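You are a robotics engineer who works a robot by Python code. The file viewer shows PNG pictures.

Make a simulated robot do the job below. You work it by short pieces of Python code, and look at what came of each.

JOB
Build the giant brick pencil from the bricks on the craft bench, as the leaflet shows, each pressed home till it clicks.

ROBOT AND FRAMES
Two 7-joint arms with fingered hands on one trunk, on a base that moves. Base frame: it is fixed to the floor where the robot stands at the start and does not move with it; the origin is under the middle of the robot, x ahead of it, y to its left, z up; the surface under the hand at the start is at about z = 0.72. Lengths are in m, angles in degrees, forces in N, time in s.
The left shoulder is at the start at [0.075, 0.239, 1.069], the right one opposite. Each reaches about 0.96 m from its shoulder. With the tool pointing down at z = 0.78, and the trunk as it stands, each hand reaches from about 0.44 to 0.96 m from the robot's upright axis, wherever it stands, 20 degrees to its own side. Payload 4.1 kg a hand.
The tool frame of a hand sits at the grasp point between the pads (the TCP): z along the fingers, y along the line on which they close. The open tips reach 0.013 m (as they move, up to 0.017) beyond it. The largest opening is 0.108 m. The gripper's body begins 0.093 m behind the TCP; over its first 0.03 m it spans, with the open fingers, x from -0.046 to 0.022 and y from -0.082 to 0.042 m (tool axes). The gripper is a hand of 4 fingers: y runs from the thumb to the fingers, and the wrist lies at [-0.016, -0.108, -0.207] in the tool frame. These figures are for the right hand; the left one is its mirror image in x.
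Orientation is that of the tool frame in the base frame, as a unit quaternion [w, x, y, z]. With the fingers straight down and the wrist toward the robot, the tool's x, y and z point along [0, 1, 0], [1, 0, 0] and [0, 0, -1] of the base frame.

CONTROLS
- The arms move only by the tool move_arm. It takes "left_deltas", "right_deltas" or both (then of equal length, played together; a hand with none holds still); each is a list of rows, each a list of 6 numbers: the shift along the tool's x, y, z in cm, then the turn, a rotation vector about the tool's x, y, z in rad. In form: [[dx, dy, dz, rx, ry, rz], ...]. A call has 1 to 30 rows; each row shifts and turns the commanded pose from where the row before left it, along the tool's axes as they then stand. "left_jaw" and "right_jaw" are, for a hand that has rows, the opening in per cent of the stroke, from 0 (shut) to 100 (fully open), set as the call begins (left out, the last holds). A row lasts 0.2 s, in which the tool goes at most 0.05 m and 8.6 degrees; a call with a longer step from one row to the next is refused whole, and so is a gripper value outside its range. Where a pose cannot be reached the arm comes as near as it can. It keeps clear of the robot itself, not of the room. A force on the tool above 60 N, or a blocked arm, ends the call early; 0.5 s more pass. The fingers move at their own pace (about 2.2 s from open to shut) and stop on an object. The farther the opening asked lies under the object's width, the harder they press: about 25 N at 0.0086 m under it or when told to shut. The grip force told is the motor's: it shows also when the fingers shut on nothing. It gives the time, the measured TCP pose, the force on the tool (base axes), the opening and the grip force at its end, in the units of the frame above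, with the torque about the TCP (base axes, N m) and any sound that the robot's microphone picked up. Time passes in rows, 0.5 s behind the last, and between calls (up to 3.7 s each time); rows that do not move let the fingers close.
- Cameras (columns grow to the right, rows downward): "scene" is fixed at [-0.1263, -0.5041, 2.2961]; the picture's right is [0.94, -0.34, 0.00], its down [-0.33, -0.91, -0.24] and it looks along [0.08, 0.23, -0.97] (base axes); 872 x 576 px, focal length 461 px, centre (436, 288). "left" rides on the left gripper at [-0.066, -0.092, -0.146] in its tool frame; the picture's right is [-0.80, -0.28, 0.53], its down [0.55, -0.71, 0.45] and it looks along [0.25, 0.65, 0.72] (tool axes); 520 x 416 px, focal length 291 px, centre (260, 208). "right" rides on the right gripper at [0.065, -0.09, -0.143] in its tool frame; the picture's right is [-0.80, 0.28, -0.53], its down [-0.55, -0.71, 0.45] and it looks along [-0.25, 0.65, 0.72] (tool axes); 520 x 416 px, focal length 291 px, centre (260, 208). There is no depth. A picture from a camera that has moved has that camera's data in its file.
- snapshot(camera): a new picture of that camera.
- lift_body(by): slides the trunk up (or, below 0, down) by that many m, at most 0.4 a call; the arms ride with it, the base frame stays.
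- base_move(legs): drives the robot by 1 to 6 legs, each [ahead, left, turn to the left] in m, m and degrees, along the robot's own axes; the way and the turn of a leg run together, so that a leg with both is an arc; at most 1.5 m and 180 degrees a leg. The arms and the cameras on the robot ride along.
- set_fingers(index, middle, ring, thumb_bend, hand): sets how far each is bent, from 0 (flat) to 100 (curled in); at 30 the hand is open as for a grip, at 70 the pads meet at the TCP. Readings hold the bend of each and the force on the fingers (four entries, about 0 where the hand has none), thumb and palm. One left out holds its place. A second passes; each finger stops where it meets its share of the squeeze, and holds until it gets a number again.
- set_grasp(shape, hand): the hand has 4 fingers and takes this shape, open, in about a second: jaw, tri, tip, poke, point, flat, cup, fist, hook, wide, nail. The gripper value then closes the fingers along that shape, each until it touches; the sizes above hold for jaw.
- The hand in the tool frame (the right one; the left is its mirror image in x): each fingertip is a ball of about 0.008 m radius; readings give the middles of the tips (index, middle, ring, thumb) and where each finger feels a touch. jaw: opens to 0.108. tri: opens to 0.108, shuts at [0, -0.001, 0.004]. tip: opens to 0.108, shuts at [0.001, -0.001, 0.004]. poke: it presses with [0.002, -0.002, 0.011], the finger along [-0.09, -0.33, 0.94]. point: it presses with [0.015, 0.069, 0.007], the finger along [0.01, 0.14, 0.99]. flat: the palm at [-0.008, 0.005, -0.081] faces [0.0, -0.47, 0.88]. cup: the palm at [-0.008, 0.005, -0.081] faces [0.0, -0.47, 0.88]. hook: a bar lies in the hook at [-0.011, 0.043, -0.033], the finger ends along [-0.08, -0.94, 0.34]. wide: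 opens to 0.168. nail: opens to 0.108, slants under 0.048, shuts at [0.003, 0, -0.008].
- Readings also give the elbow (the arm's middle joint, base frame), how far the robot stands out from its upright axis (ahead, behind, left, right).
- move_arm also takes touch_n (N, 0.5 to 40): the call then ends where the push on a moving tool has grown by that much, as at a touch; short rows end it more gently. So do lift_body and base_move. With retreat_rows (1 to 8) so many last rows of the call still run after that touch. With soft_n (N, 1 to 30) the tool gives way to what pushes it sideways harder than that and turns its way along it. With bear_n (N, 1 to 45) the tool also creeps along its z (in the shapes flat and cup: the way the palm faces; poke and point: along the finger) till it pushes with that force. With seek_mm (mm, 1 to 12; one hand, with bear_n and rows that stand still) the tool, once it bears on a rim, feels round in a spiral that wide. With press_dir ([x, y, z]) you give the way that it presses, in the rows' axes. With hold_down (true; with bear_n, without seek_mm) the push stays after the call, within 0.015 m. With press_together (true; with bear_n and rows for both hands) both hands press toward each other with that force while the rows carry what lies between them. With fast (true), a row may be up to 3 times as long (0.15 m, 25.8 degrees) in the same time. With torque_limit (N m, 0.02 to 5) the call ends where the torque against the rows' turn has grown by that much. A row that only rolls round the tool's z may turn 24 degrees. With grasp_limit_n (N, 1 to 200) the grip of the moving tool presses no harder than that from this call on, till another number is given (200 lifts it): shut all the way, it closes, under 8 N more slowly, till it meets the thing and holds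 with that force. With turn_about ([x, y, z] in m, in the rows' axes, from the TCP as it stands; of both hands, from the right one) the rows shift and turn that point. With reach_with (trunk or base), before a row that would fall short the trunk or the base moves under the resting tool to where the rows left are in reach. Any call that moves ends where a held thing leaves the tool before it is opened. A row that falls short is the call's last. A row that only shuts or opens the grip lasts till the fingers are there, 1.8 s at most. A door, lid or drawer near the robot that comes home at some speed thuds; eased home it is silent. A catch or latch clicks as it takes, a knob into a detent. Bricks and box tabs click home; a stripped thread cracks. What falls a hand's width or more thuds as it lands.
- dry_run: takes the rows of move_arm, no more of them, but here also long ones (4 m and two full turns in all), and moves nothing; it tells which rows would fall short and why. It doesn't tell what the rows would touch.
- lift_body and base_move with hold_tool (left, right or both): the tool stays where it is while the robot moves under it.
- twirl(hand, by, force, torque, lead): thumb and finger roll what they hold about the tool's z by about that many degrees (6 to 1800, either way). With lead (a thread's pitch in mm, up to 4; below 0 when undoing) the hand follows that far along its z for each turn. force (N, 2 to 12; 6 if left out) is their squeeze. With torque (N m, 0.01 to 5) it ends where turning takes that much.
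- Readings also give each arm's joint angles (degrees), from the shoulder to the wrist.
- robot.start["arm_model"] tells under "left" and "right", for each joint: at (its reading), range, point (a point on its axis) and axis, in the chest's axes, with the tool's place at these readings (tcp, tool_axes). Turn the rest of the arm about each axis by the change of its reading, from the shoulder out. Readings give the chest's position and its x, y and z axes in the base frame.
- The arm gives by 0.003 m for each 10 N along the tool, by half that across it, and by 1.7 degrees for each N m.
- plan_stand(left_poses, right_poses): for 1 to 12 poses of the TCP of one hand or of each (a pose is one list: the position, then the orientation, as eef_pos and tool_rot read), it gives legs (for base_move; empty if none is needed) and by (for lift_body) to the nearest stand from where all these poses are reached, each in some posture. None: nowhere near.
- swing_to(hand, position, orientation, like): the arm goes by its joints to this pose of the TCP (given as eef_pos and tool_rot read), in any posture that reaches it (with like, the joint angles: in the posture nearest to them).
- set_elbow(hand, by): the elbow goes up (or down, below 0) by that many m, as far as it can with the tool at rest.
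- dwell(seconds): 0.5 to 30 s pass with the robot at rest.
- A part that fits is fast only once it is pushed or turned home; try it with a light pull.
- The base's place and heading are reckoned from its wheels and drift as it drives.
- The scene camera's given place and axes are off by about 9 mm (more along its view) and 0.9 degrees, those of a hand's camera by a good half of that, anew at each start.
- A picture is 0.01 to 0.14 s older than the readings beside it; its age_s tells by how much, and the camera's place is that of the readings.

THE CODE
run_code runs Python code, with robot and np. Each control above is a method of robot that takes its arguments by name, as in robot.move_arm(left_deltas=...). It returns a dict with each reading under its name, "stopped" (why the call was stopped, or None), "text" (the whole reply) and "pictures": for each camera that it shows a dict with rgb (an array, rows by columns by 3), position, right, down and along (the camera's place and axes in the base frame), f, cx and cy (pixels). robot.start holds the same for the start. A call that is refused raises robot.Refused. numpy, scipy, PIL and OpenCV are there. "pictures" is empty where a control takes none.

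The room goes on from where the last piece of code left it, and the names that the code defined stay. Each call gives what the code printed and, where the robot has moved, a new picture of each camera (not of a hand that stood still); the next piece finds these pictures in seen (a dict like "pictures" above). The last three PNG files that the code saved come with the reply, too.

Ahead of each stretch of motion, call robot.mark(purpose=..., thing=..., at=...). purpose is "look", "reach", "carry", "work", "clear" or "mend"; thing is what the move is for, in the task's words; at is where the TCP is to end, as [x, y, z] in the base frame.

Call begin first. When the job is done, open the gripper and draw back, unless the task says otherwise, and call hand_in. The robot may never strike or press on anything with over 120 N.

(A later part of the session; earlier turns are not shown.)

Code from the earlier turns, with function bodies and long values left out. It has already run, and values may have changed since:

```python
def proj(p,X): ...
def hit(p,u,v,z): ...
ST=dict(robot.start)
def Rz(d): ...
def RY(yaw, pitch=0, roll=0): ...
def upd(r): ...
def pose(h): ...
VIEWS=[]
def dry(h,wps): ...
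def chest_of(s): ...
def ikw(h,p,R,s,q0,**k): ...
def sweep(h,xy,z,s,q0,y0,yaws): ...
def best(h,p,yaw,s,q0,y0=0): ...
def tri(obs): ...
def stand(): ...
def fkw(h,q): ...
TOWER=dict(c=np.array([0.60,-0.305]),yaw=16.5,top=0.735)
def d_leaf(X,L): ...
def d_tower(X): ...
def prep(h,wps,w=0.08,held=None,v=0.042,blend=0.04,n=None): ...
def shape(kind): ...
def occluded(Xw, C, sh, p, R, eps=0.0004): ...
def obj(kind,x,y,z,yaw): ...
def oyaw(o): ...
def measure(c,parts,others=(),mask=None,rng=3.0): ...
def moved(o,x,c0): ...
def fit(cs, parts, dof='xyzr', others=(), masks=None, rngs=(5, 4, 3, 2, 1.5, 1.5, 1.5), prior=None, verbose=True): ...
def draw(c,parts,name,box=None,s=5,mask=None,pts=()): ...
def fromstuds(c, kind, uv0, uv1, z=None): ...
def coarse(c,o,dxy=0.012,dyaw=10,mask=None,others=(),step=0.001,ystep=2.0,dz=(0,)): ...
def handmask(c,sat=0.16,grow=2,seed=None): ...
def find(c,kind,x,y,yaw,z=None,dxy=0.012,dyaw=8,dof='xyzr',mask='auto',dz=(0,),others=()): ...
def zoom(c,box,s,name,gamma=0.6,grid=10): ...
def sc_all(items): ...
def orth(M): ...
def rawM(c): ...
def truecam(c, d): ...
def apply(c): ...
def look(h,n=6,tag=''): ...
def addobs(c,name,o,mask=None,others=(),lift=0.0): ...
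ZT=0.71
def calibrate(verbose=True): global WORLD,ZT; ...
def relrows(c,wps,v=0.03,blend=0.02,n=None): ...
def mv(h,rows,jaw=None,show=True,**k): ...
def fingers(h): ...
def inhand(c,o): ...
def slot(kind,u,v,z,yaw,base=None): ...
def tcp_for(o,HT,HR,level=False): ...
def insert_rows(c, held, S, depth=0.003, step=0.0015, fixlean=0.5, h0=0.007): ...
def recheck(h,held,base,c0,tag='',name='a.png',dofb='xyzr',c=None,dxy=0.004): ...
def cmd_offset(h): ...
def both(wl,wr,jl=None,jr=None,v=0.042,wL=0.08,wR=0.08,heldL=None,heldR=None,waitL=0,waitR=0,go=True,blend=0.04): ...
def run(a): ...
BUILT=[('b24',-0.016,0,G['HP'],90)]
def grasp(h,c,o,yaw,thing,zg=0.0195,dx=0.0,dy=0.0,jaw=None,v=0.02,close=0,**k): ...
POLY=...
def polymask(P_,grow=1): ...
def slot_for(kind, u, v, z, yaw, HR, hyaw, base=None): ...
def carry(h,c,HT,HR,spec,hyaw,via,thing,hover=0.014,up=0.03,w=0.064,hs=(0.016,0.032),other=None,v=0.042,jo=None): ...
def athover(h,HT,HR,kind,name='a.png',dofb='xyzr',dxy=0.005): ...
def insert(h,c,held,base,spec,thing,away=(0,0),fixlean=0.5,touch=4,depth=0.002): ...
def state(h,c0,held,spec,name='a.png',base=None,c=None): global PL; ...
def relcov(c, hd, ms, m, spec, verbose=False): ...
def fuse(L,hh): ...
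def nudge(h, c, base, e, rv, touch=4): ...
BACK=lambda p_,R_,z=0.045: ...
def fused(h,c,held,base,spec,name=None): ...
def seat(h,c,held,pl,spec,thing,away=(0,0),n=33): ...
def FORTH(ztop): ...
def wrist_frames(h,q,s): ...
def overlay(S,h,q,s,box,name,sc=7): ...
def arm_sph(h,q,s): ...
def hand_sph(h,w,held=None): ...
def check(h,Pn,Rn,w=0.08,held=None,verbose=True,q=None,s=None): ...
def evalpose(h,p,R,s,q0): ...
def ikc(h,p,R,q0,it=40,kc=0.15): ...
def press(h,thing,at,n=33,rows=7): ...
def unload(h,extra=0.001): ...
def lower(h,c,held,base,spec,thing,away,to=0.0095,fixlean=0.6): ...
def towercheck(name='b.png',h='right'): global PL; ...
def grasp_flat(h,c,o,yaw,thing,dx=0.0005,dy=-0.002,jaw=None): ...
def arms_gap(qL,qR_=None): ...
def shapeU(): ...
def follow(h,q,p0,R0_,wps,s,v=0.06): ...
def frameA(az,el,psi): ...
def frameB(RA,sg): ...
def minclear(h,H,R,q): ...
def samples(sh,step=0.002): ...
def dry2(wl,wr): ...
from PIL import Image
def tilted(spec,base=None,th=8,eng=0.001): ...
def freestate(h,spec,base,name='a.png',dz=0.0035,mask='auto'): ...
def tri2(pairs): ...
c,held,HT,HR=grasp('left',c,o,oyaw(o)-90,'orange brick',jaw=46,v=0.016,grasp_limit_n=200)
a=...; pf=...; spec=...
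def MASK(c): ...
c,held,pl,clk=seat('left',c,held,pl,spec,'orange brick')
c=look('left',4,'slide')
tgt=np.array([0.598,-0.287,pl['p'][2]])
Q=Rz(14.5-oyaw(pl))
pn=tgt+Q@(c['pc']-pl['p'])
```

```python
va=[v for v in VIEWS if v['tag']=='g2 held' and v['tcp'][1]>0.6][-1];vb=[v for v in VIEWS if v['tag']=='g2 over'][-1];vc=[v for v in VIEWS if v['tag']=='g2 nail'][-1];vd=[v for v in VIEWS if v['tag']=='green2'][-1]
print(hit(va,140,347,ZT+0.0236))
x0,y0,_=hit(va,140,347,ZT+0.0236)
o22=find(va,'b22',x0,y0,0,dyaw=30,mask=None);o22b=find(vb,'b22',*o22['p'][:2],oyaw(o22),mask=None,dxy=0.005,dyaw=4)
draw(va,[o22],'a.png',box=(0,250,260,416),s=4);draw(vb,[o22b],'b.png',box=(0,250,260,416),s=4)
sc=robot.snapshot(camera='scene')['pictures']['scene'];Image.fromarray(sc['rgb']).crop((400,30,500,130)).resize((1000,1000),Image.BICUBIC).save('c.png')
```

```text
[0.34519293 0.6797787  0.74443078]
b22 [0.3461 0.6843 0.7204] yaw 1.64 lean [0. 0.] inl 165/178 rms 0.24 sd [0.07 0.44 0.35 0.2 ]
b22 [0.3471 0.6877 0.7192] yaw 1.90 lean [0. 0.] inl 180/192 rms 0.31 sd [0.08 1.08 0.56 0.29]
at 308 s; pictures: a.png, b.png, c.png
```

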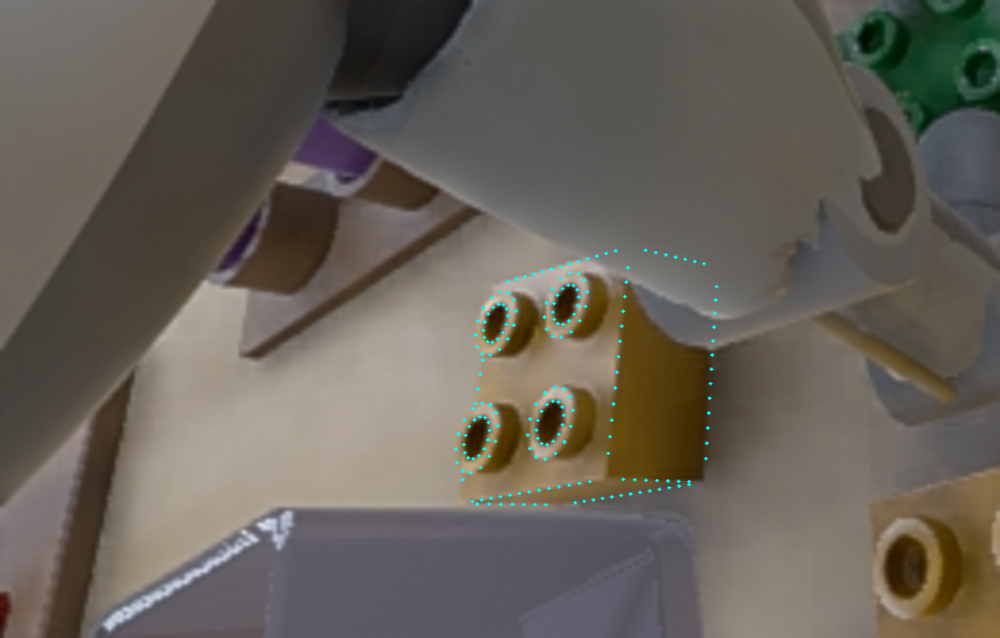

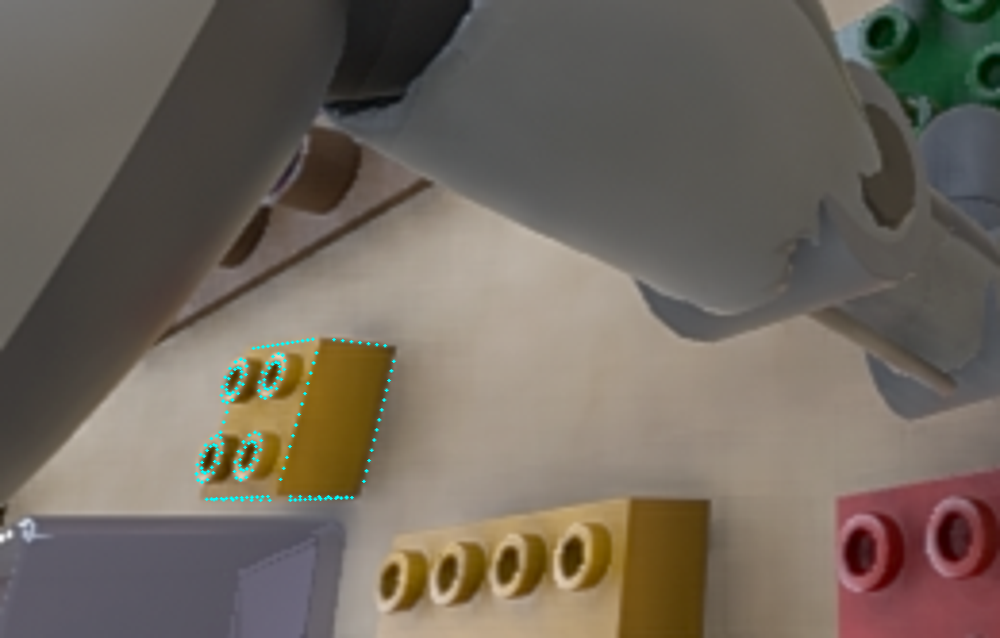

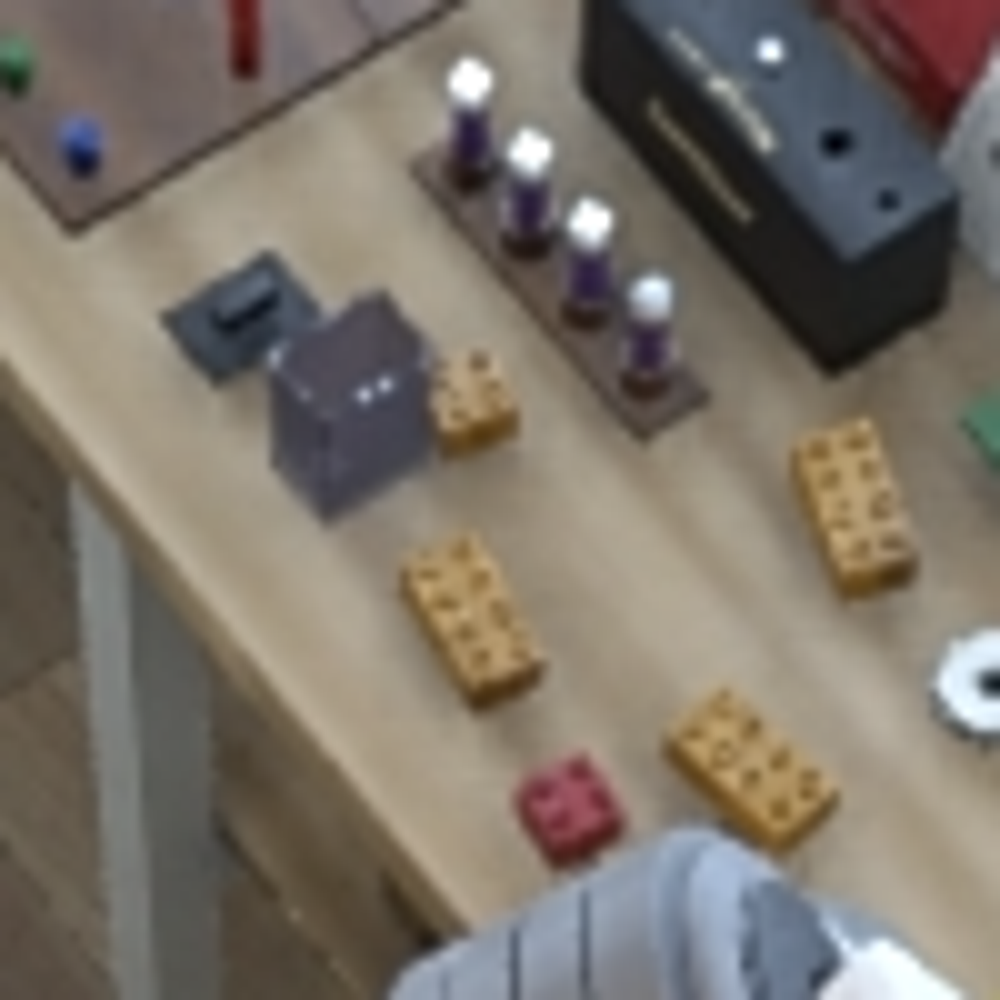

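```python
Pc=tri2([(va,(74,383.8)),(vb,(6.5,386.4)),(vc,(149,385)),(vd,(202,387.5))]);print('top corner',Pc,[proj(v,Pc).round(1) for v in (va,vb,vc,vd)])
print('bottom',hit(va,179,385,ZT),hit(vb,87,385.6,ZT),hit(vc,221,385,ZT),hit(vd,254,387.5,ZT))
print('edge dir',hit(va,27,412,Pc[2]),hit(vc,107,406,Pc[2]),hit(vd,165,408,Pc[2]))
Image.fromarray(np.hstack([zoom(vd,(140,340,290,416),3,None),zoom(vc,(90,340,240,416),3,None)])).save('a.png')
print([ (v['id'],v['tag']) for v in VIEWS if v['hand']=='left' and 0<proj(v,Pc)[0,0]<520 and 0<proj(v,Pc)[0,1]<416 and (Pc-v['position'])@v['along']>0])
v1=VIEWS[1];u,v_=proj(v1,Pc)[0];print(u,v_)
```

```text
top corner [0.32694068 0.66904125 0.78381351] [array([[ 72.4, 382.5]]), array([[  6.7, 386.3]]), array([[151.5, 385.5]]), array([[200.9, 388. ]])]
bottom [0.32609754 0.6703496  0.72083078] [0.32707554 0.67613763 0.72083078] [0.32740629 0.67327339 0.72083078] [0.32712878 0.66883142 0.72083078]
edge dir [0.31755387 0.69923427 0.78381351] [0.31935853 0.70300627 0.78381351] [0.31762323 0.7004665  0.78381351]
[(73, 'green2'), (74, 'g2 nail open'), (75, 'g2 nail'), (76, 'g2 down'), (77, 'g2 down'), (78, 'g2 held'), (79, 'g2 over')]
223.55387433008863 645.8002397344043
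at 308 s; pictures: a.png
```

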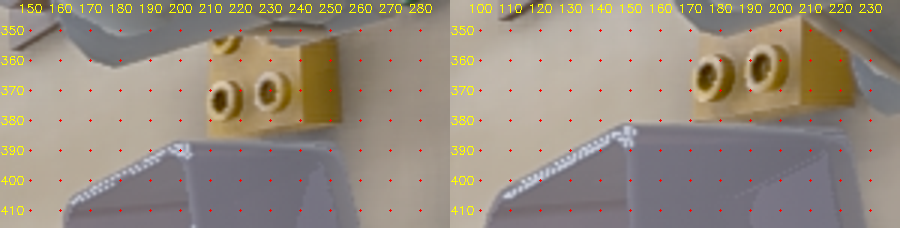

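```python
WORLD['o22']=(0.3461,0.6843,1.64)
p_,R_=pose('left');x,y,yw=WORLD['oB'];hvR=np.array([x,y,ZT+0.085])
wl=BACK(p_,R_,0.06)+[(np.array([0.43,0.38,0.905]),RY(-60))]
wr=[(np.array([0.72,-0.40,0.87]),RY(18)),(hvR,RY(yw))]
a,good=both(wl,wr,jl=40,jr=73,waitL=2,waitR=10,wL=0.045,wR=0.08,v=0.045,blend=0.025);print(good)
```

```text
left rows 19 margin (4, 10) q [ -6. 113. -32. 111. 158. -35. -95.] {'hand-tower': (-0.003, 0, 5)}
right rows 9 margin (26, 0) q [  78.   42. -101.   77. -121.   31. -124.] {}
rows 21 dry: every row is in reach
True
at 310 s; pictures: scene
```

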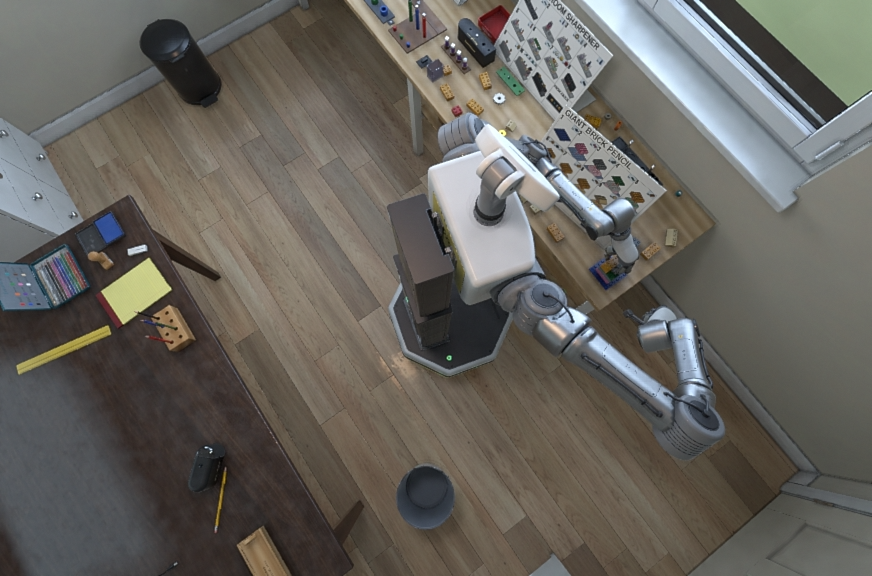

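```python
robot.mark(purpose='reach',thing='second orange brick',at=list(hvR));r=run(a)
c=look('right',8,'oB');o=find(c,'b24',x,y,yw);blk=find(c,'b22',*WORLD['blk']);s4b=find(c,'s4',*WORLD['s4b'])
draw(c,[o,blk,s4b],'a.png',box=(60,100,420,416),s=2.7)
```

```text
left t 316.2 p [0.4279 0.3787 0.903 ] yaw -60.1 tilt [-0.1 -0. ] F [-1.4, 0.3, 0.3] M [0.0, -0.02, 0.03] w 0.0443 g 0.1 stop None ["left joints allow a turn about the tool's z of: [160.0, -140.0]", "right joints allow a turn about the tool's z of: [130.0, -10.0]"]
   q [-38.8, 82.0, 22.1, 117.1, 113.1, -55.5, -60.5] elbow [0.06, 0.4649, 1.2207] chest [0.0772, -0.1457, 1.2397]
right t 316.2 p [ 0.7719 -0.2675  0.8065] yaw 19.8 tilt [0.1 0.1] F [-0.9, -1.1, -0.2] M [0.0, 0.01, 0.01] w 0.0808 g 0.0 stop None ["left joints allow a turn about the tool's z of: [160.0, -140.0]", "right joints allow a turn about the tool's z of: [130.0, -10.0]"]
   q [83.0, 39.9, -109.6, 76.2, -121.0, 25.8, -117.2] elbow [0.5246, -0.5145, 1.2412] chest [0.0772, -0.1457, 1.2397]
b24 [ 0.771  -0.2688  0.7207] yaw 19.47 lean [0. 0.] inl 330/347 rms 0.24 sd [0.21 0.08 0.41 0.14]
b22 [ 0.7278 -0.2224  0.7213] yaw 28.57 lean [0. 0.] inl 166/191 rms 0.27 sd [0.21 0.06 0.63 0.27]
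s4 [ 0.8688 -0.25    0.7159] yaw -123.55 lean [0. 0.] inl 127/154 rms 0.24 sd [1.05 0.22 1.27 0.34]
at 316 s; pictures: scene, right, left, a.png
```

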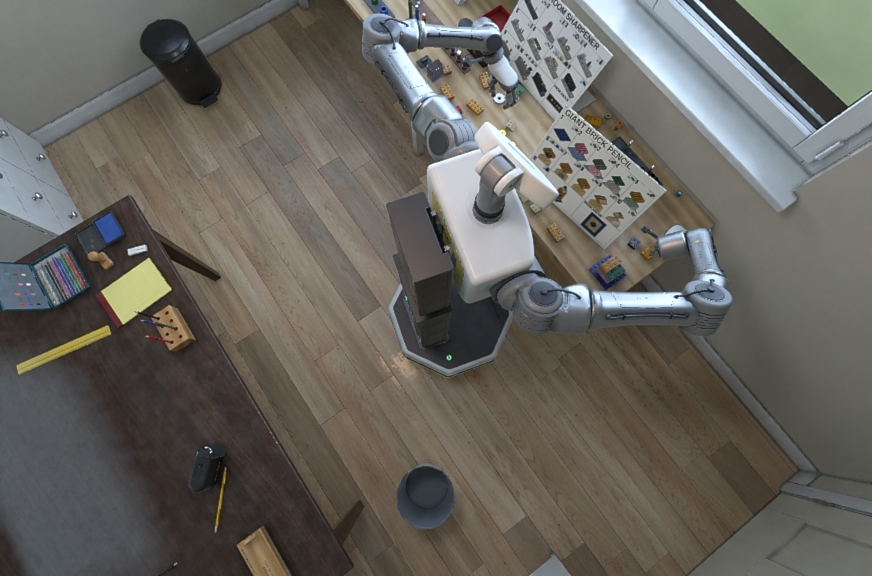

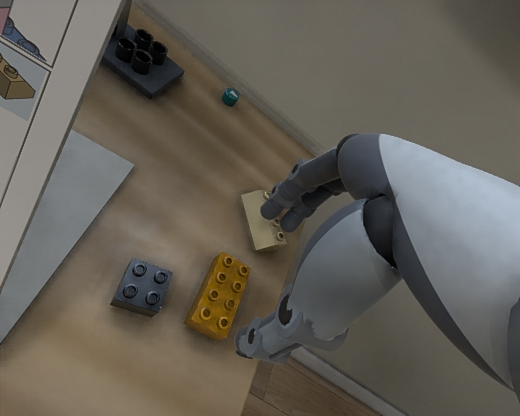

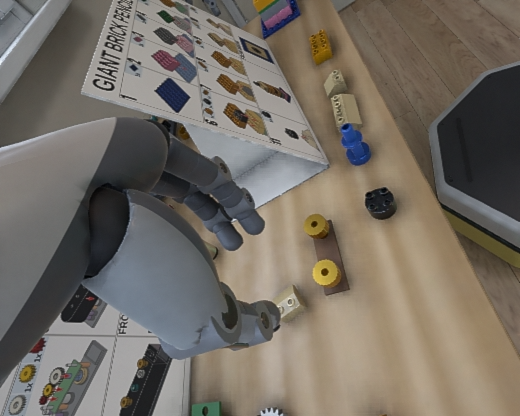

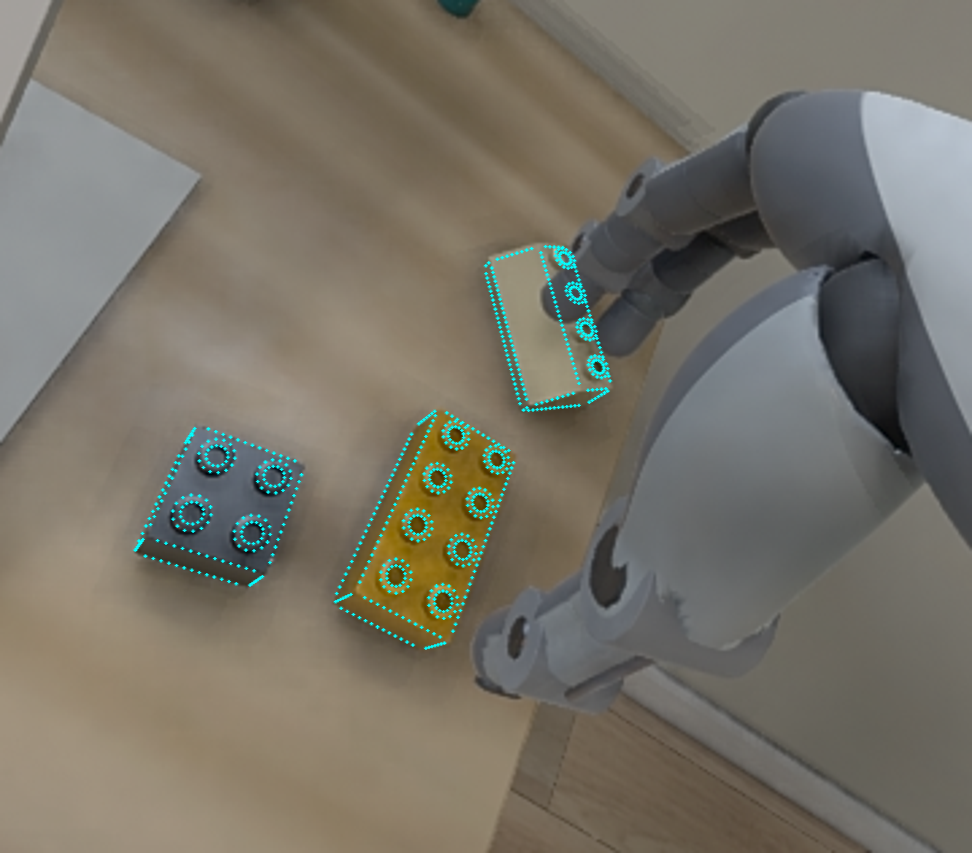

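```python
WORLD['blk']=(*blk['p'][:2],oyaw(blk))
c,held,HT,HR=grasp('right',c,o,oyaw(o),'second orange brick')
hvL=np.array([0.350,0.675,ZT+0.115])
wl=[(np.array([0.40,0.55,0.88]),RY(30)),(hvL,RY(91.6))]
spec,pf,a,good=carry('right',c,HT,HR,('b24',0,-0.016,0.0512,0),15,[(c['pc']+[0,0,0.07],19)],'second orange brick',hover=0.028,up=0.02,other=wl,v=0.042);print(good,pf)
print(dry('left',wl+[(np.array([0.346,0.684,ZT+0.02]),RY(91.6))]))
```

```text
right t 319.0 p [ 0.7729 -0.2683  0.741 ] yaw 19.4 tilt [-0.1 -0.3] F [-0.8, -0.1, 0.3] M [-0.01, 0.01, 0.04] w 0.0587 g 24.6 stop None ["right joints allow a turn about the tool's z of: [110.0, -80.0]"]
   q [76.2, 35.3, -108.3, 68.8, -127.1, 23.6, -114.8] elbow [0.5248, -0.4984, 1.1908] chest [0.0771, -0.1457, 1.2397]
    {'bend': [49.0, 49.0, 96.0, 47.0], 'finger forces': [3.7, 4.3, 0.1, 0.1, 7.9, 0.0], 'fingertips': [[0.0097, 0.0361, 0.0052], [-0.0101, 0.0354, 0.0033], [-0.0274, -0.007, -0.0618], [-0.004, -0.0389, 0.0036]], 'touch': [[0.0102, 0.0301, 0.0052], [-0.0101, 0.0301, 0.0039], None, [-0.0039, -0.033, 0.0015]]}
b24 [ 0.7696 -0.2692  0.7214] yaw 19.68 lean [-0.39  0.81] inl 284/309 rms 0.22 sd [0.3  0.09 0.4  0.27 0.29 0.15]
  in hand [ 0.5 -1.7 20.1] z axis [0.65 0.1 ] x axis angle 89.53
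left rows 23 margin (23, 4) q [-14.  41.  32.  94.  10. -85.  64.] {'hand-box': (0.044, 22, 5), 'hand-pins': (0.038, 22, 0)}
right rows 8 margin (15, 7) q [  70.   56.  -93.  117. -149.   55.  -96.] {'hand-tower': (0.006, 7, 23)}
rows 23 dry: every row is in reach
True [ 0.60252942 -0.30198009  0.79215109]
every row is in reach
left fingertips at the last pose, as now bent (base frame): [[0.355, 0.714, 0.738], [0.335, 0.713, 0.738], [0.319, 0.676, 0.802], [0.345, 0.654, 0.739]]
at 319 s; pictures: scene, right, a.png
```

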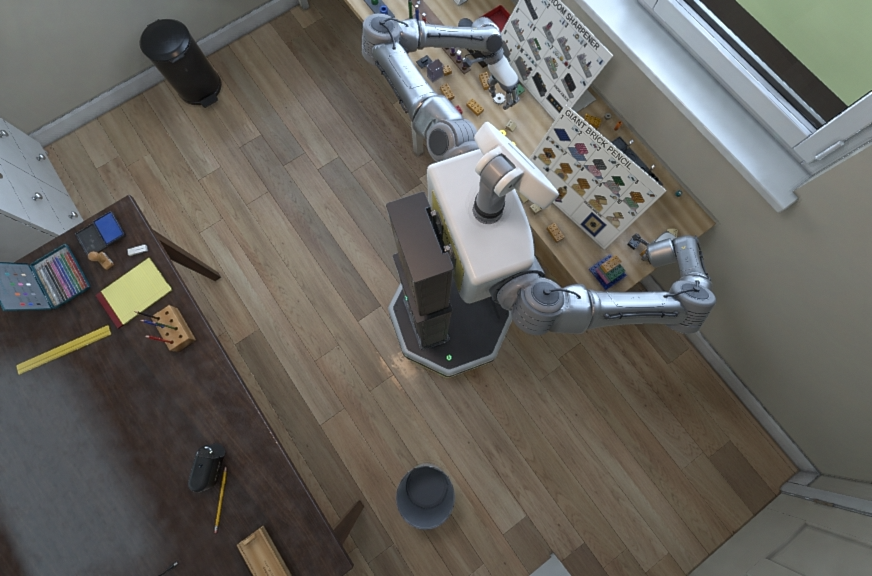

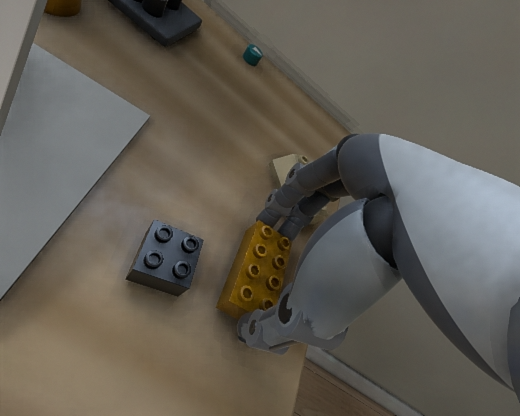

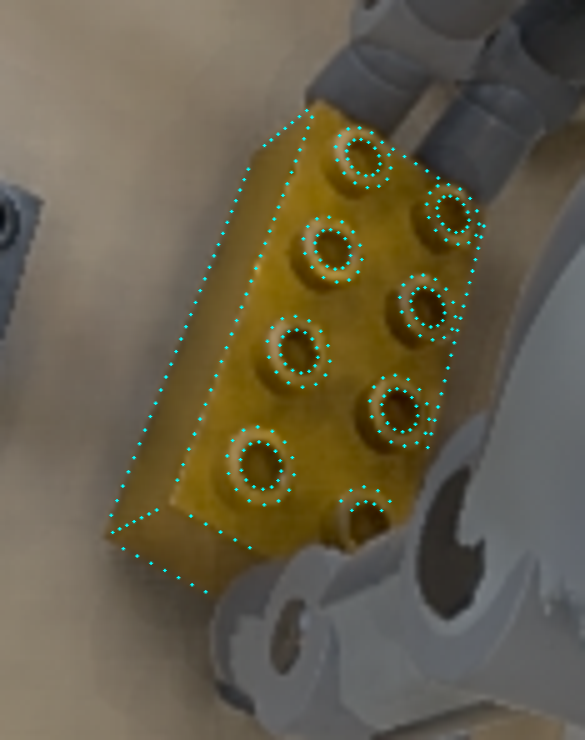

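```python
robot.mark(purpose='carry',thing='second orange brick',at=list(pf));r=run(a);fingers('right')
c,held,pl=athover('right',HT,HR,'b24')
```

```text
left t 324.1 p [0.3498 0.6744 0.8375] yaw 91.8 tilt [-0.2 -0.1] F [0.1, -0.7, -0.5] M [0.04, -0.03, 0.02] w 0.0443 g 0.1 stop None ["left joints allow a turn about the tool's z of: [150.0, -120.0]", "right joints allow a turn about the tool's z of: [350.0, -110.0]"]
   q [-22.6, 50.3, 24.5, 95.4, 18.7, -81.4, 76.9] elbow [0.0418, 0.3883, 1.0208] chest [0.0774, -0.1468, 1.2383]
right t 324.1 p [ 0.6027 -0.3006  0.8187] yaw 14.2 tilt [0.3 0.2] F [-0.7, 0.4, 0.3] M [0.0, 0.02, 0.01] w 0.0528 g 25.1 stop None ["left joints allow a turn about the tool's z of: [150.0, -120.0]", "right joints allow a turn about the tool's z of: [350.0, -110.0]"]
   q [75.8, 54.7, -100.7, 116.5, -149.8, 53.5, -88.7] elbow [0.4772, -0.6073, 1.232] chest [0.0774, -0.1468, 1.2383]
    {'bend': [49.0, 50.0, 100.0, 53.0], 'finger forces': [11.6, 13.2, 0.1, 0.0, 24.8, 0.1], 'fingertips': [[0.0098, 0.0348, 0.0049], [-0.0098, 0.0349, 0.0038], [-0.0265, -0.005, -0.0709], [-0.0038, -0.0382, 0.0031]], 'touch': [[0.0109, 0.0303, 0.0049], [-0.0102, 0.0311, 0.0035], None, [-0.0034, -0.033, 0.0035]]}
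b24 [ 0.5997 -0.2995  0.8014] yaw 14.76 lean [0.94 0.12] inl 287/308 rms 0.23 sd [0.27 0.11 0.37 0.27 0.27 0.14]
  in hand [ 1.4 -2.  19.2] z axis [0.06 0.77] x axis angle 89.48
p66 [ 0.5983 -0.2871  0.7221] yaw 14.43 lean [0. 0.] inl 1003/1219 rms 0.28 sd [0.07 0.03 0.16 0.05]
  rel to base mm [ -1.7 -12.3  79.3] yaw 0.32 pc [ 0.6021 -0.3004  0.8205]
at 324 s; pictures: scene, right, left, a.png
```

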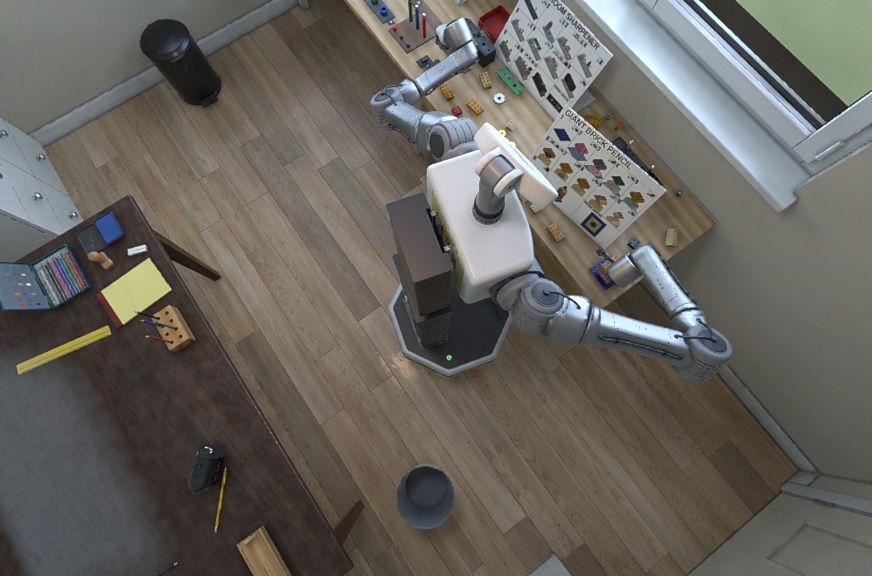

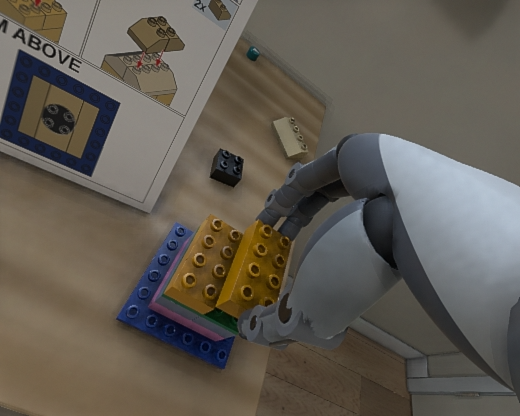

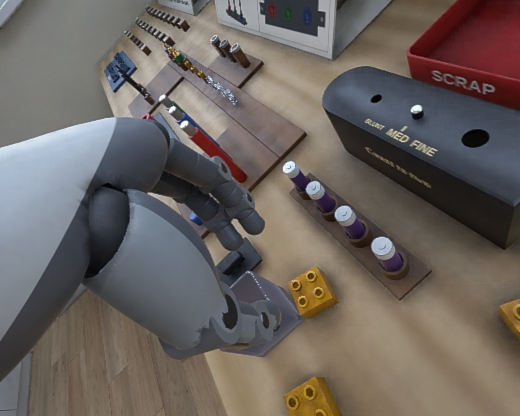

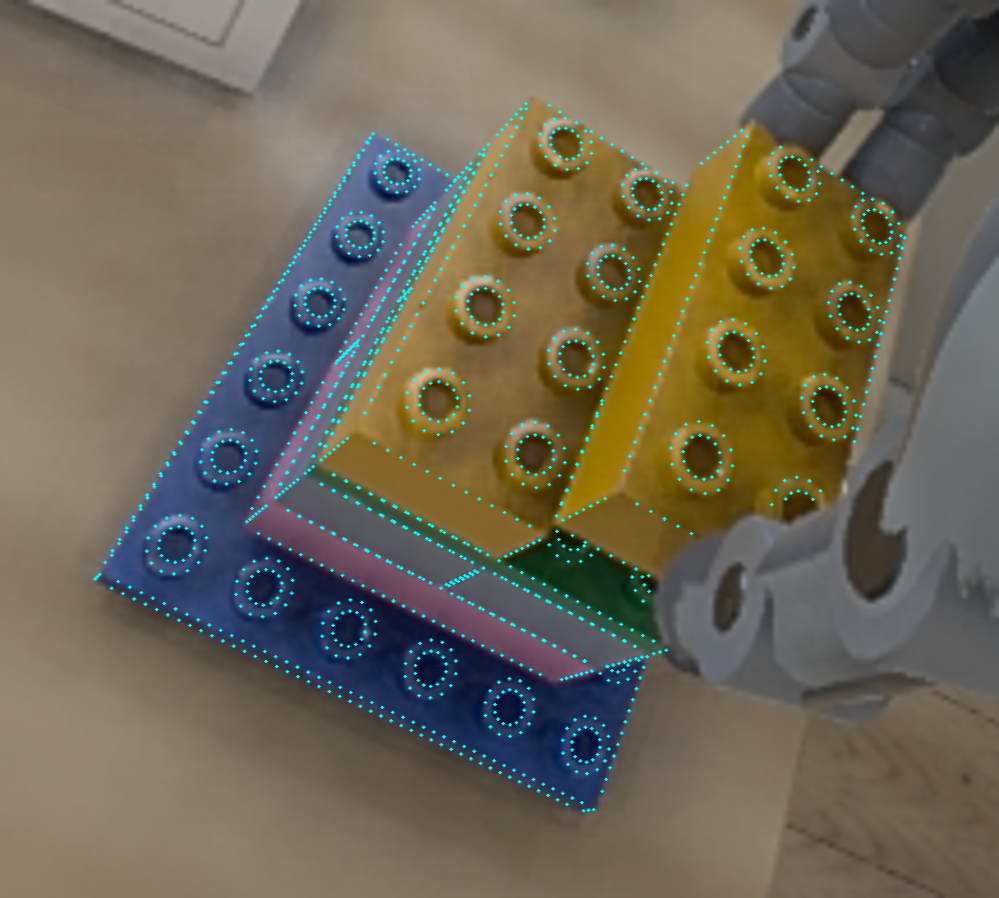

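```python
c,held,pl,r=lower('right',c,held,pl,spec,'second orange brick',(0,-0.002))
if not r['stopped']:
    c,held,pl,clk=seat('right',c,held,pl,spec,'second orange brick');print('click',clk)
```

```text
right t 325.5 p [ 0.605  -0.3051  0.8003] yaw 14.2 tilt [-0.5  0.4] F [-0.8, -0.1, 0.3] M [-0.02, 0.0, 0.01] w 0.0528 g 25.4 stop None ["right joints allow a turn about the tool's z of: [350.0, -110.0]"]
   q [73.3, 54.2, -100.7, 114.9, -152.9, 52.5, -88.0] elbow [0.4736, -0.6078, 1.2227] chest [0.0774, -0.1469, 1.2383]
b24 [ 0.6016 -0.305   0.7823] yaw 14.53 lean [ 0.5  -0.65] inl 264/282 rms 0.21 sd [0.31 0.12 0.41 0.33 0.3  0.14]
  in hand [ 1.7 -2.1 19. ] z axis [-0.39  0.79] x axis angle 89.61
p66 [ 0.5978 -0.2876  0.7216] yaw 14.36 lean [0. 0.] inl 970/1216 rms 0.26 sd [0.06 0.02 0.13 0.04]
  off slot mm [-0.6 -1.9  9.5] deg [0.7 0.3 0.2] pc [ 0.604  -0.3063  0.8013]
  fused off slot mm [-0.63 -1.88  9.48] deg [0.7 0.3 0.2] [[-0.5, -2.1, 9.5]]
  correction mm [ 0.1  2.  -9.5] deg [-0.32 -0.25 -0.17]
right t 327.6 p [ 0.6045 -0.3035  0.7947] yaw 14.0 tilt [-0.5 -0.1] F [0.0, -0.5, 1.0] M [-0.02, 0.0, 0.02] w 0.0528 g 24.1 stop stopped in row 8 (right hand): the force on the tool changed by as much as was asked; the commanded pose now lies on the row's line, as far along as the tool got ["right joints allow a turn about the tool's z of: [350.0, -110.0]", "stopped in row 8 (right hand): the force on the tool changed by as much as was asked; the commanded pose now lies on the row's line, as far along as the tool got"]
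   q [72.7, 53.4, -100.6, 114.4, -153.7, 53.3, -87.7] elbow [0.4748, -0.605, 1.2143] chest [0.0773, -0.1468, 1.2383]
b24 [ 0.6034 -0.3034  0.7764] yaw 14.60 lean [ 0.21 -0.07] inl 266/274 rms 0.21 sd [0.31 0.13 0.42 0.35 0.3  0.15]
  in hand [ 1.5 -2.  19. ] z axis [-0.2   0.67] x axis angle 89.34
p66 [ 0.5994 -0.2878  0.7216] yaw 14.73 lean [0. 0.] inl 999/1154 rms 0.29 sd [0.07 0.03 0.13 0.04]
  off slot mm [-0.1 -0.1  3.6] deg [ 0.1  0.2 -0.1] pc [ 0.6056 -0.3044  0.7955]
  fused off slot mm [-0.07 -0.07  3.64] deg [ 0.1  0.2 -0.1] [[-0.0, -0.1, 3.6]]
right t 329.4 p [ 0.6067 -0.3028  0.7864] yaw 14.0 tilt [-0.9 -0.3] F [-2.0, -0.6, 26.0] M [-0.05, 0.02, -0.06] w 0.053 g 25.0 stop None ["right joints allow a turn about the tool's z of: [350.0, -110.0]", 'heard: click']
   q [71.3, 52.5, -100.4, 112.9, -155.1, 53.0, -87.5] elbow [0.4756, -0.6039, 1.2046] chest [0.0742, -0.1448, 1.2375]
    {'bend': [51.0, 51.0, 100.0, 55.0], 'finger forces': [11.6, 13.8, 0.1, 0.0, 27.1, 0.0], 'fingertips': [[0.009, 0.0349, 0.0042], [-0.0095, 0.0338, 0.0026], [-0.0265, -0.005, -0.0709], [-0.004, -0.04, 0.0008]], 'touch': [[0.0093, 0.0285, 0.0037], [-0.0095, 0.0294, 0.0035], None, [-0.0042, -0.034, 0.0018]]}
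b24 [ 0.6029 -0.3023  0.7728] yaw 14.59 lean [0.21 0.31] inl 201/210 rms 0.21 sd [0.63 0.26 0.77 0.4  0.46 0.21]
  in hand [ 1.1 -3.4 13.1] z axis [0.07 1.32] x axis angle 89.27
p66 [ 0.5987 -0.2867  0.722 ] yaw 14.67 lean [0. 0.] inl 993/1135 rms 0.28 sd [0.06 0.03 0.12 0.04]
  off slot mm [ 0.1 -0.1 -0.4] deg [-0.2  0.3 -0.1] pc [ 0.6062 -0.3026  0.786 ]
click True
at 329 s; pictures: scene, right, a.png
```

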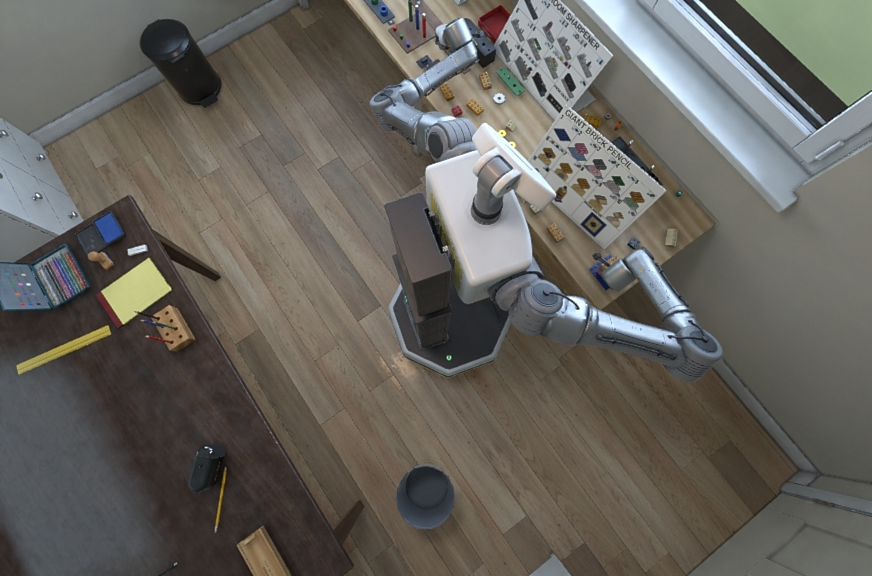

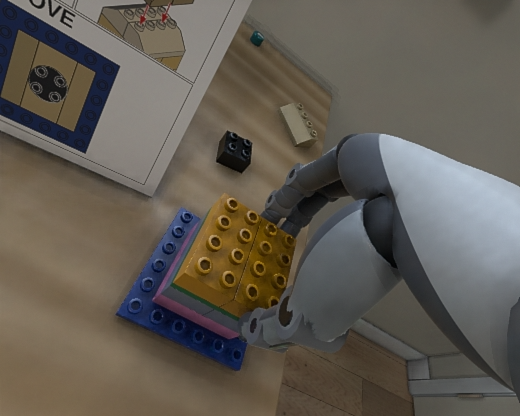

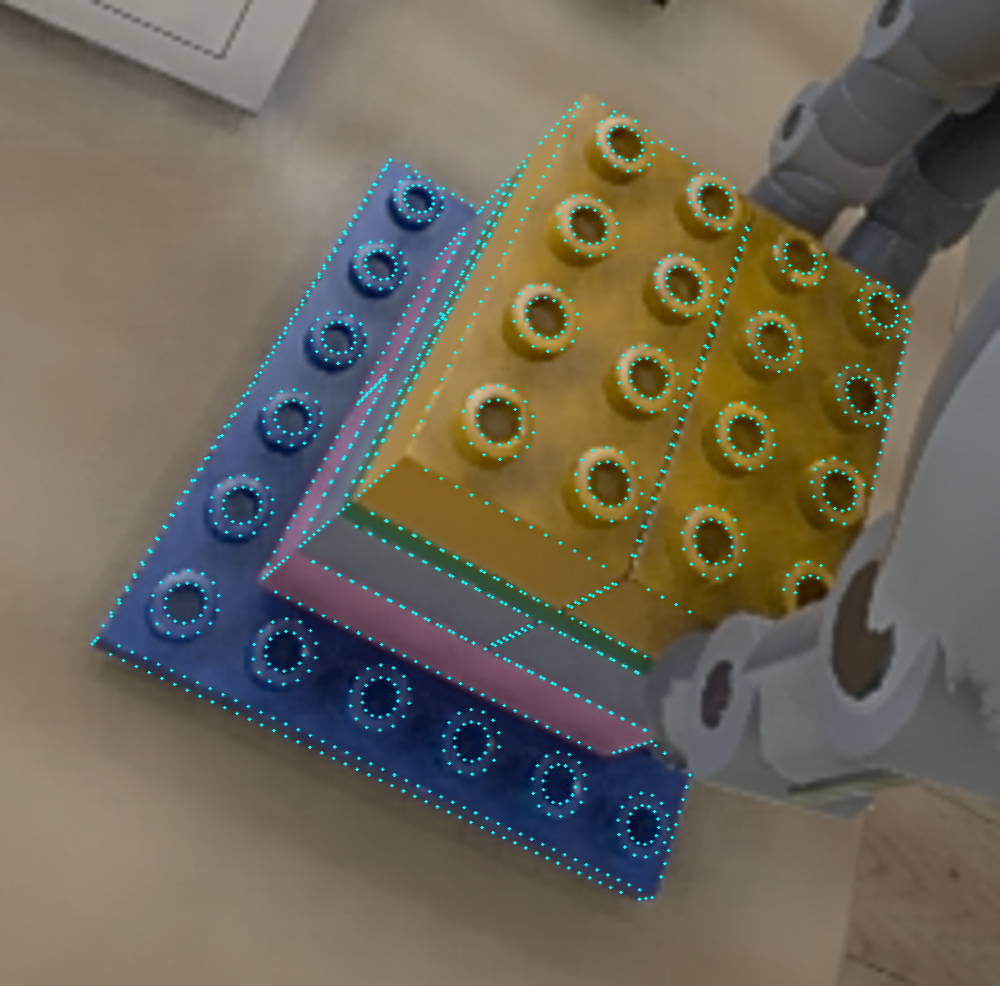

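```python
BUILT.append(spec);PL=dict(pl,p=np.r_[pl['p'][:2],ZT]);TOWER.update(c=PL['p'][:2].copy(),yaw=oyaw(PL),top=ZT+0.0704+0.0044)
r=unload('right');p_,R_=pose('right');PARK=np.array([0.585,-0.475,0.875])
a,good=both(None,[(p_+[0,0,0.06],R_),(PARK,RY(16.5))],jr=73,waitR=2,blend=0.025)
robot.mark(purpose='clear',thing='second orange brick',at=list(PARK));r=run(a)
cr,ms=towercheck()
c=look('left',8,'o22');o=find(c,'b22',*WORLD['o22'],mask=None)
Bx=[Pc,np.r_[Pc[:2],ZT]];draw(c,[o],'a.png',box=(170,200,420,400),s=4,pts=[(X,0.002) for X in Bx])
```

```text
unload 0.0134
right t 330.4 p [ 0.6047 -0.3044  0.7876] yaw 13.8 tilt [-0.9 -0.3] F [-1.0, 0.0, -0.9] M [-0.04, -0.03, 0.02] w 0.0518 g 24.4 stop None ["right joints allow a turn about the tool's z of: [350.0, -110.0]"]
   q [71.4, 52.9, -100.2, 113.9, -155.2, 53.7, -87.4] elbow [0.4727, -0.6039, 1.2068] chest [0.0781, -0.1456, 1.2381]
right rows 8 margin (11, 0) q [  70.   85.  -96.  118. -134.   31. -121.] {'hand-tower': (0.006, 0, 13)}
rows 10 dry: every row is in reach
right t 334.1 p [ 0.5866 -0.4738  0.8761] yaw 16.6 tilt [ 0.2 -0.1] F [0.7, 0.6, 0.1] M [-0.02, 0.0, -0.01] w 0.0779 g 0.0 stop None ["right joints allow a turn about the tool's z of: [330.0, -50.0]"]
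   q [84.6, 82.0, -113.6, 118.3, -141.1, 28.7, -108.5] elbow [0.3512, -0.7104, 1.3261] chest [0.0761, -0.1466, 1.2366]
p66 [ 0.5981 -0.2891  0.7197] yaw 15.03 lean [0. 0.] inl 1287/1413 rms 0.26 sd [0.07 0.08 0.16 0.05]
b22 [0.3489 0.6852 0.7198] yaw 2.18 lean [0. 0.] inl 207/210 rms 0.23 sd [0.24 0.33 0.81 0.27]
at 334 s; pictures: scene, right, b.png, a.png
```

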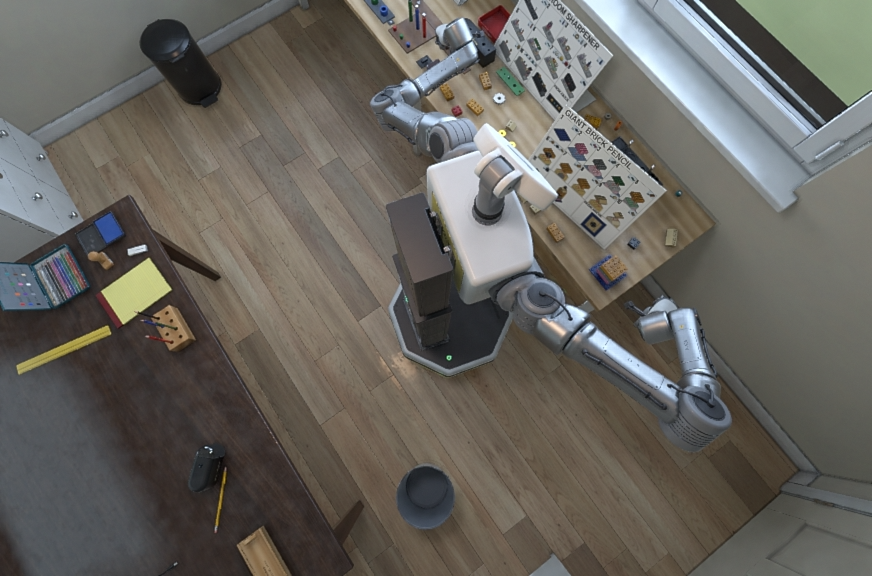

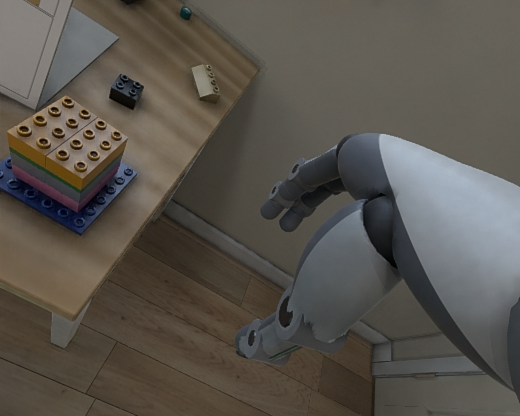

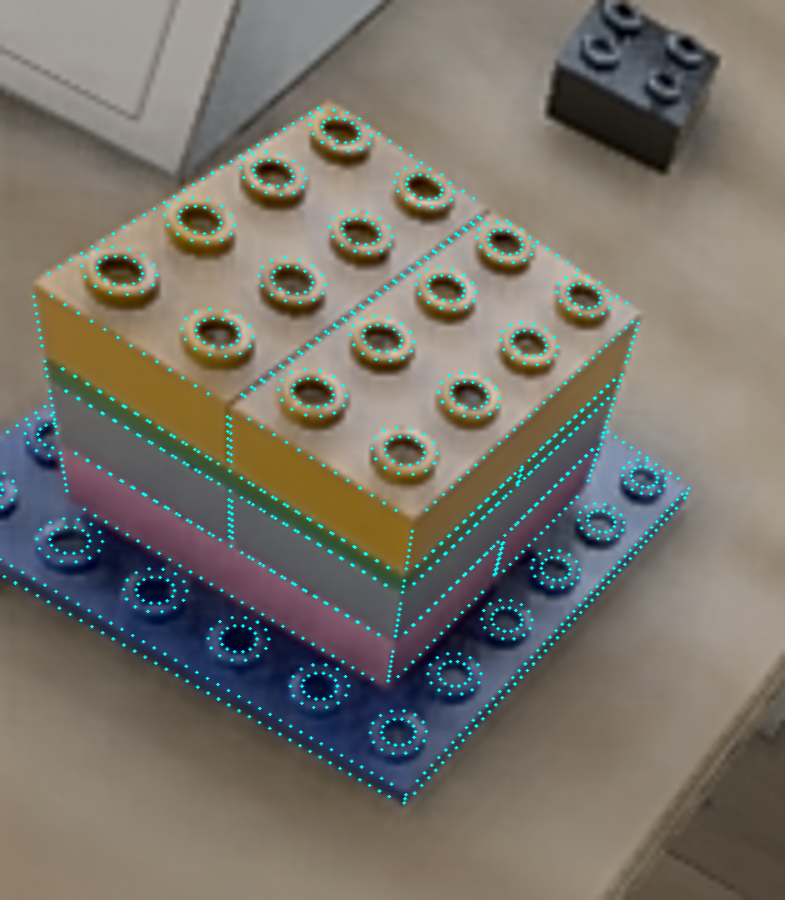

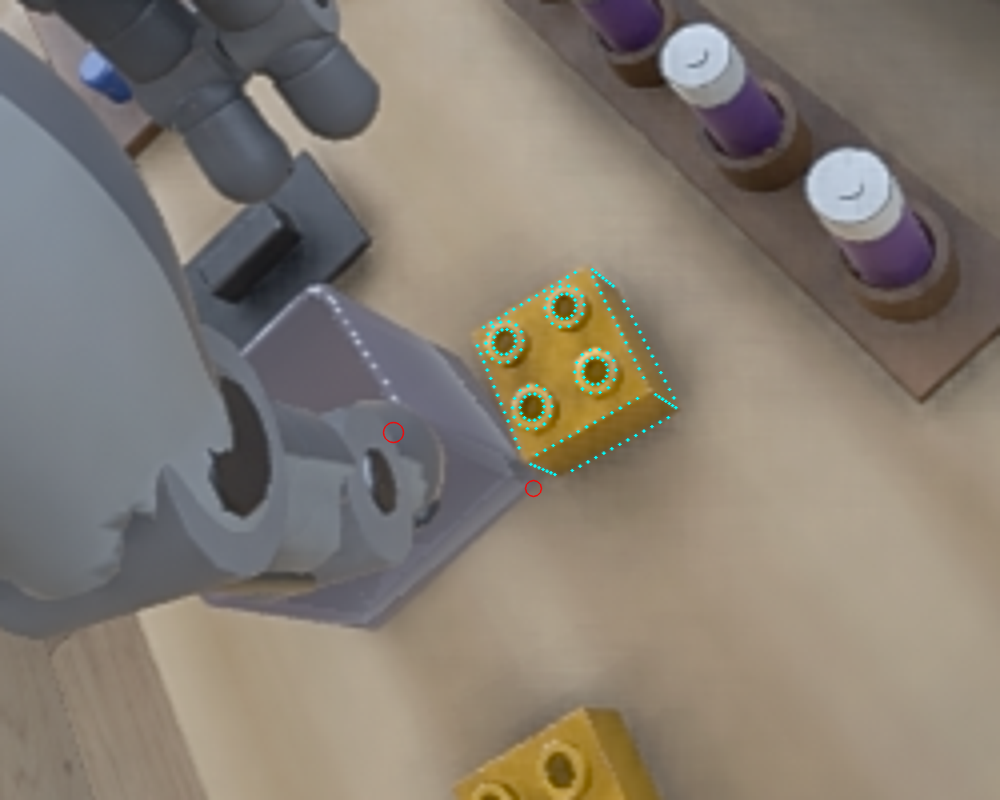

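```python
Rg=RY(oyaw(o)+90);g=o['p']+[0,0,0.0195]-Rg@[0.001,-0.002,0]
for nm,X in (('box top far-left',hit(c,249.5,271.8,0.783)),('box bottom far-right',hit(c,302.5,319.5,ZT)),('box top far-right',hit(c,271,303,0.783)),('lid',hit(c,246.3,238,ZT+0.004)),('lid2',hit(c,263,260.5,ZT+0.004)),('handle',hit(c,238,252,ZT+0.014)),('pin1',hit(c,382,246,0.784)),('pin2',hit(c,345,214,0.784))):
    print(nm,X.round(3),(Rg.T@(X-g)*1e3).round(0))
robot.mark(purpose='reach',thing='orange 2x2 brick',at=list(g))
r=upd(robot.set_fingers(ring=5,hand='left'));fingers('left');print(r['left_gripper_width'])
```

```text
box top far-left [0.319 0.705 0.783] [ 30.  19. -44.]
box bottom far-right [0.327 0.671 0.721] [ 23. -15.  18.]
box top far-right [0.33  0.672 0.783] [ 20. -14. -44.]
lid [0.298 0.783 0.725] [48. 97. 14.]
lid2 [0.309 0.744 0.725] [38. 59. 14.]
handle [0.288 0.764 0.735] [59. 79.  4.]
pin1 [0.421 0.67  0.784] [-70. -20. -45.]
pin2 [0.411 0.706 0.784] [-62.  16. -45.]
    {'bend': [54.0, 54.0, 81.0, 53.0], 'finger forces': [0.1, 0.0, 0.0, 0.1, 0.0, 0.0], 'fingertips': [[-0.0097, 0.0286, 0.0043], [0.0104, 0.0292, 0.0051], [0.0292, 0.0006, -0.0343], [0.0018, -0.0302, 0.0027]], 'touch': [[-0.0094, 0.0118, 0.0023], [0.0103, 0.0125, 0.003], None, [0.0012, -0.0188, 0.0028]]}
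0.0455
at 335 s; pictures: scene
```

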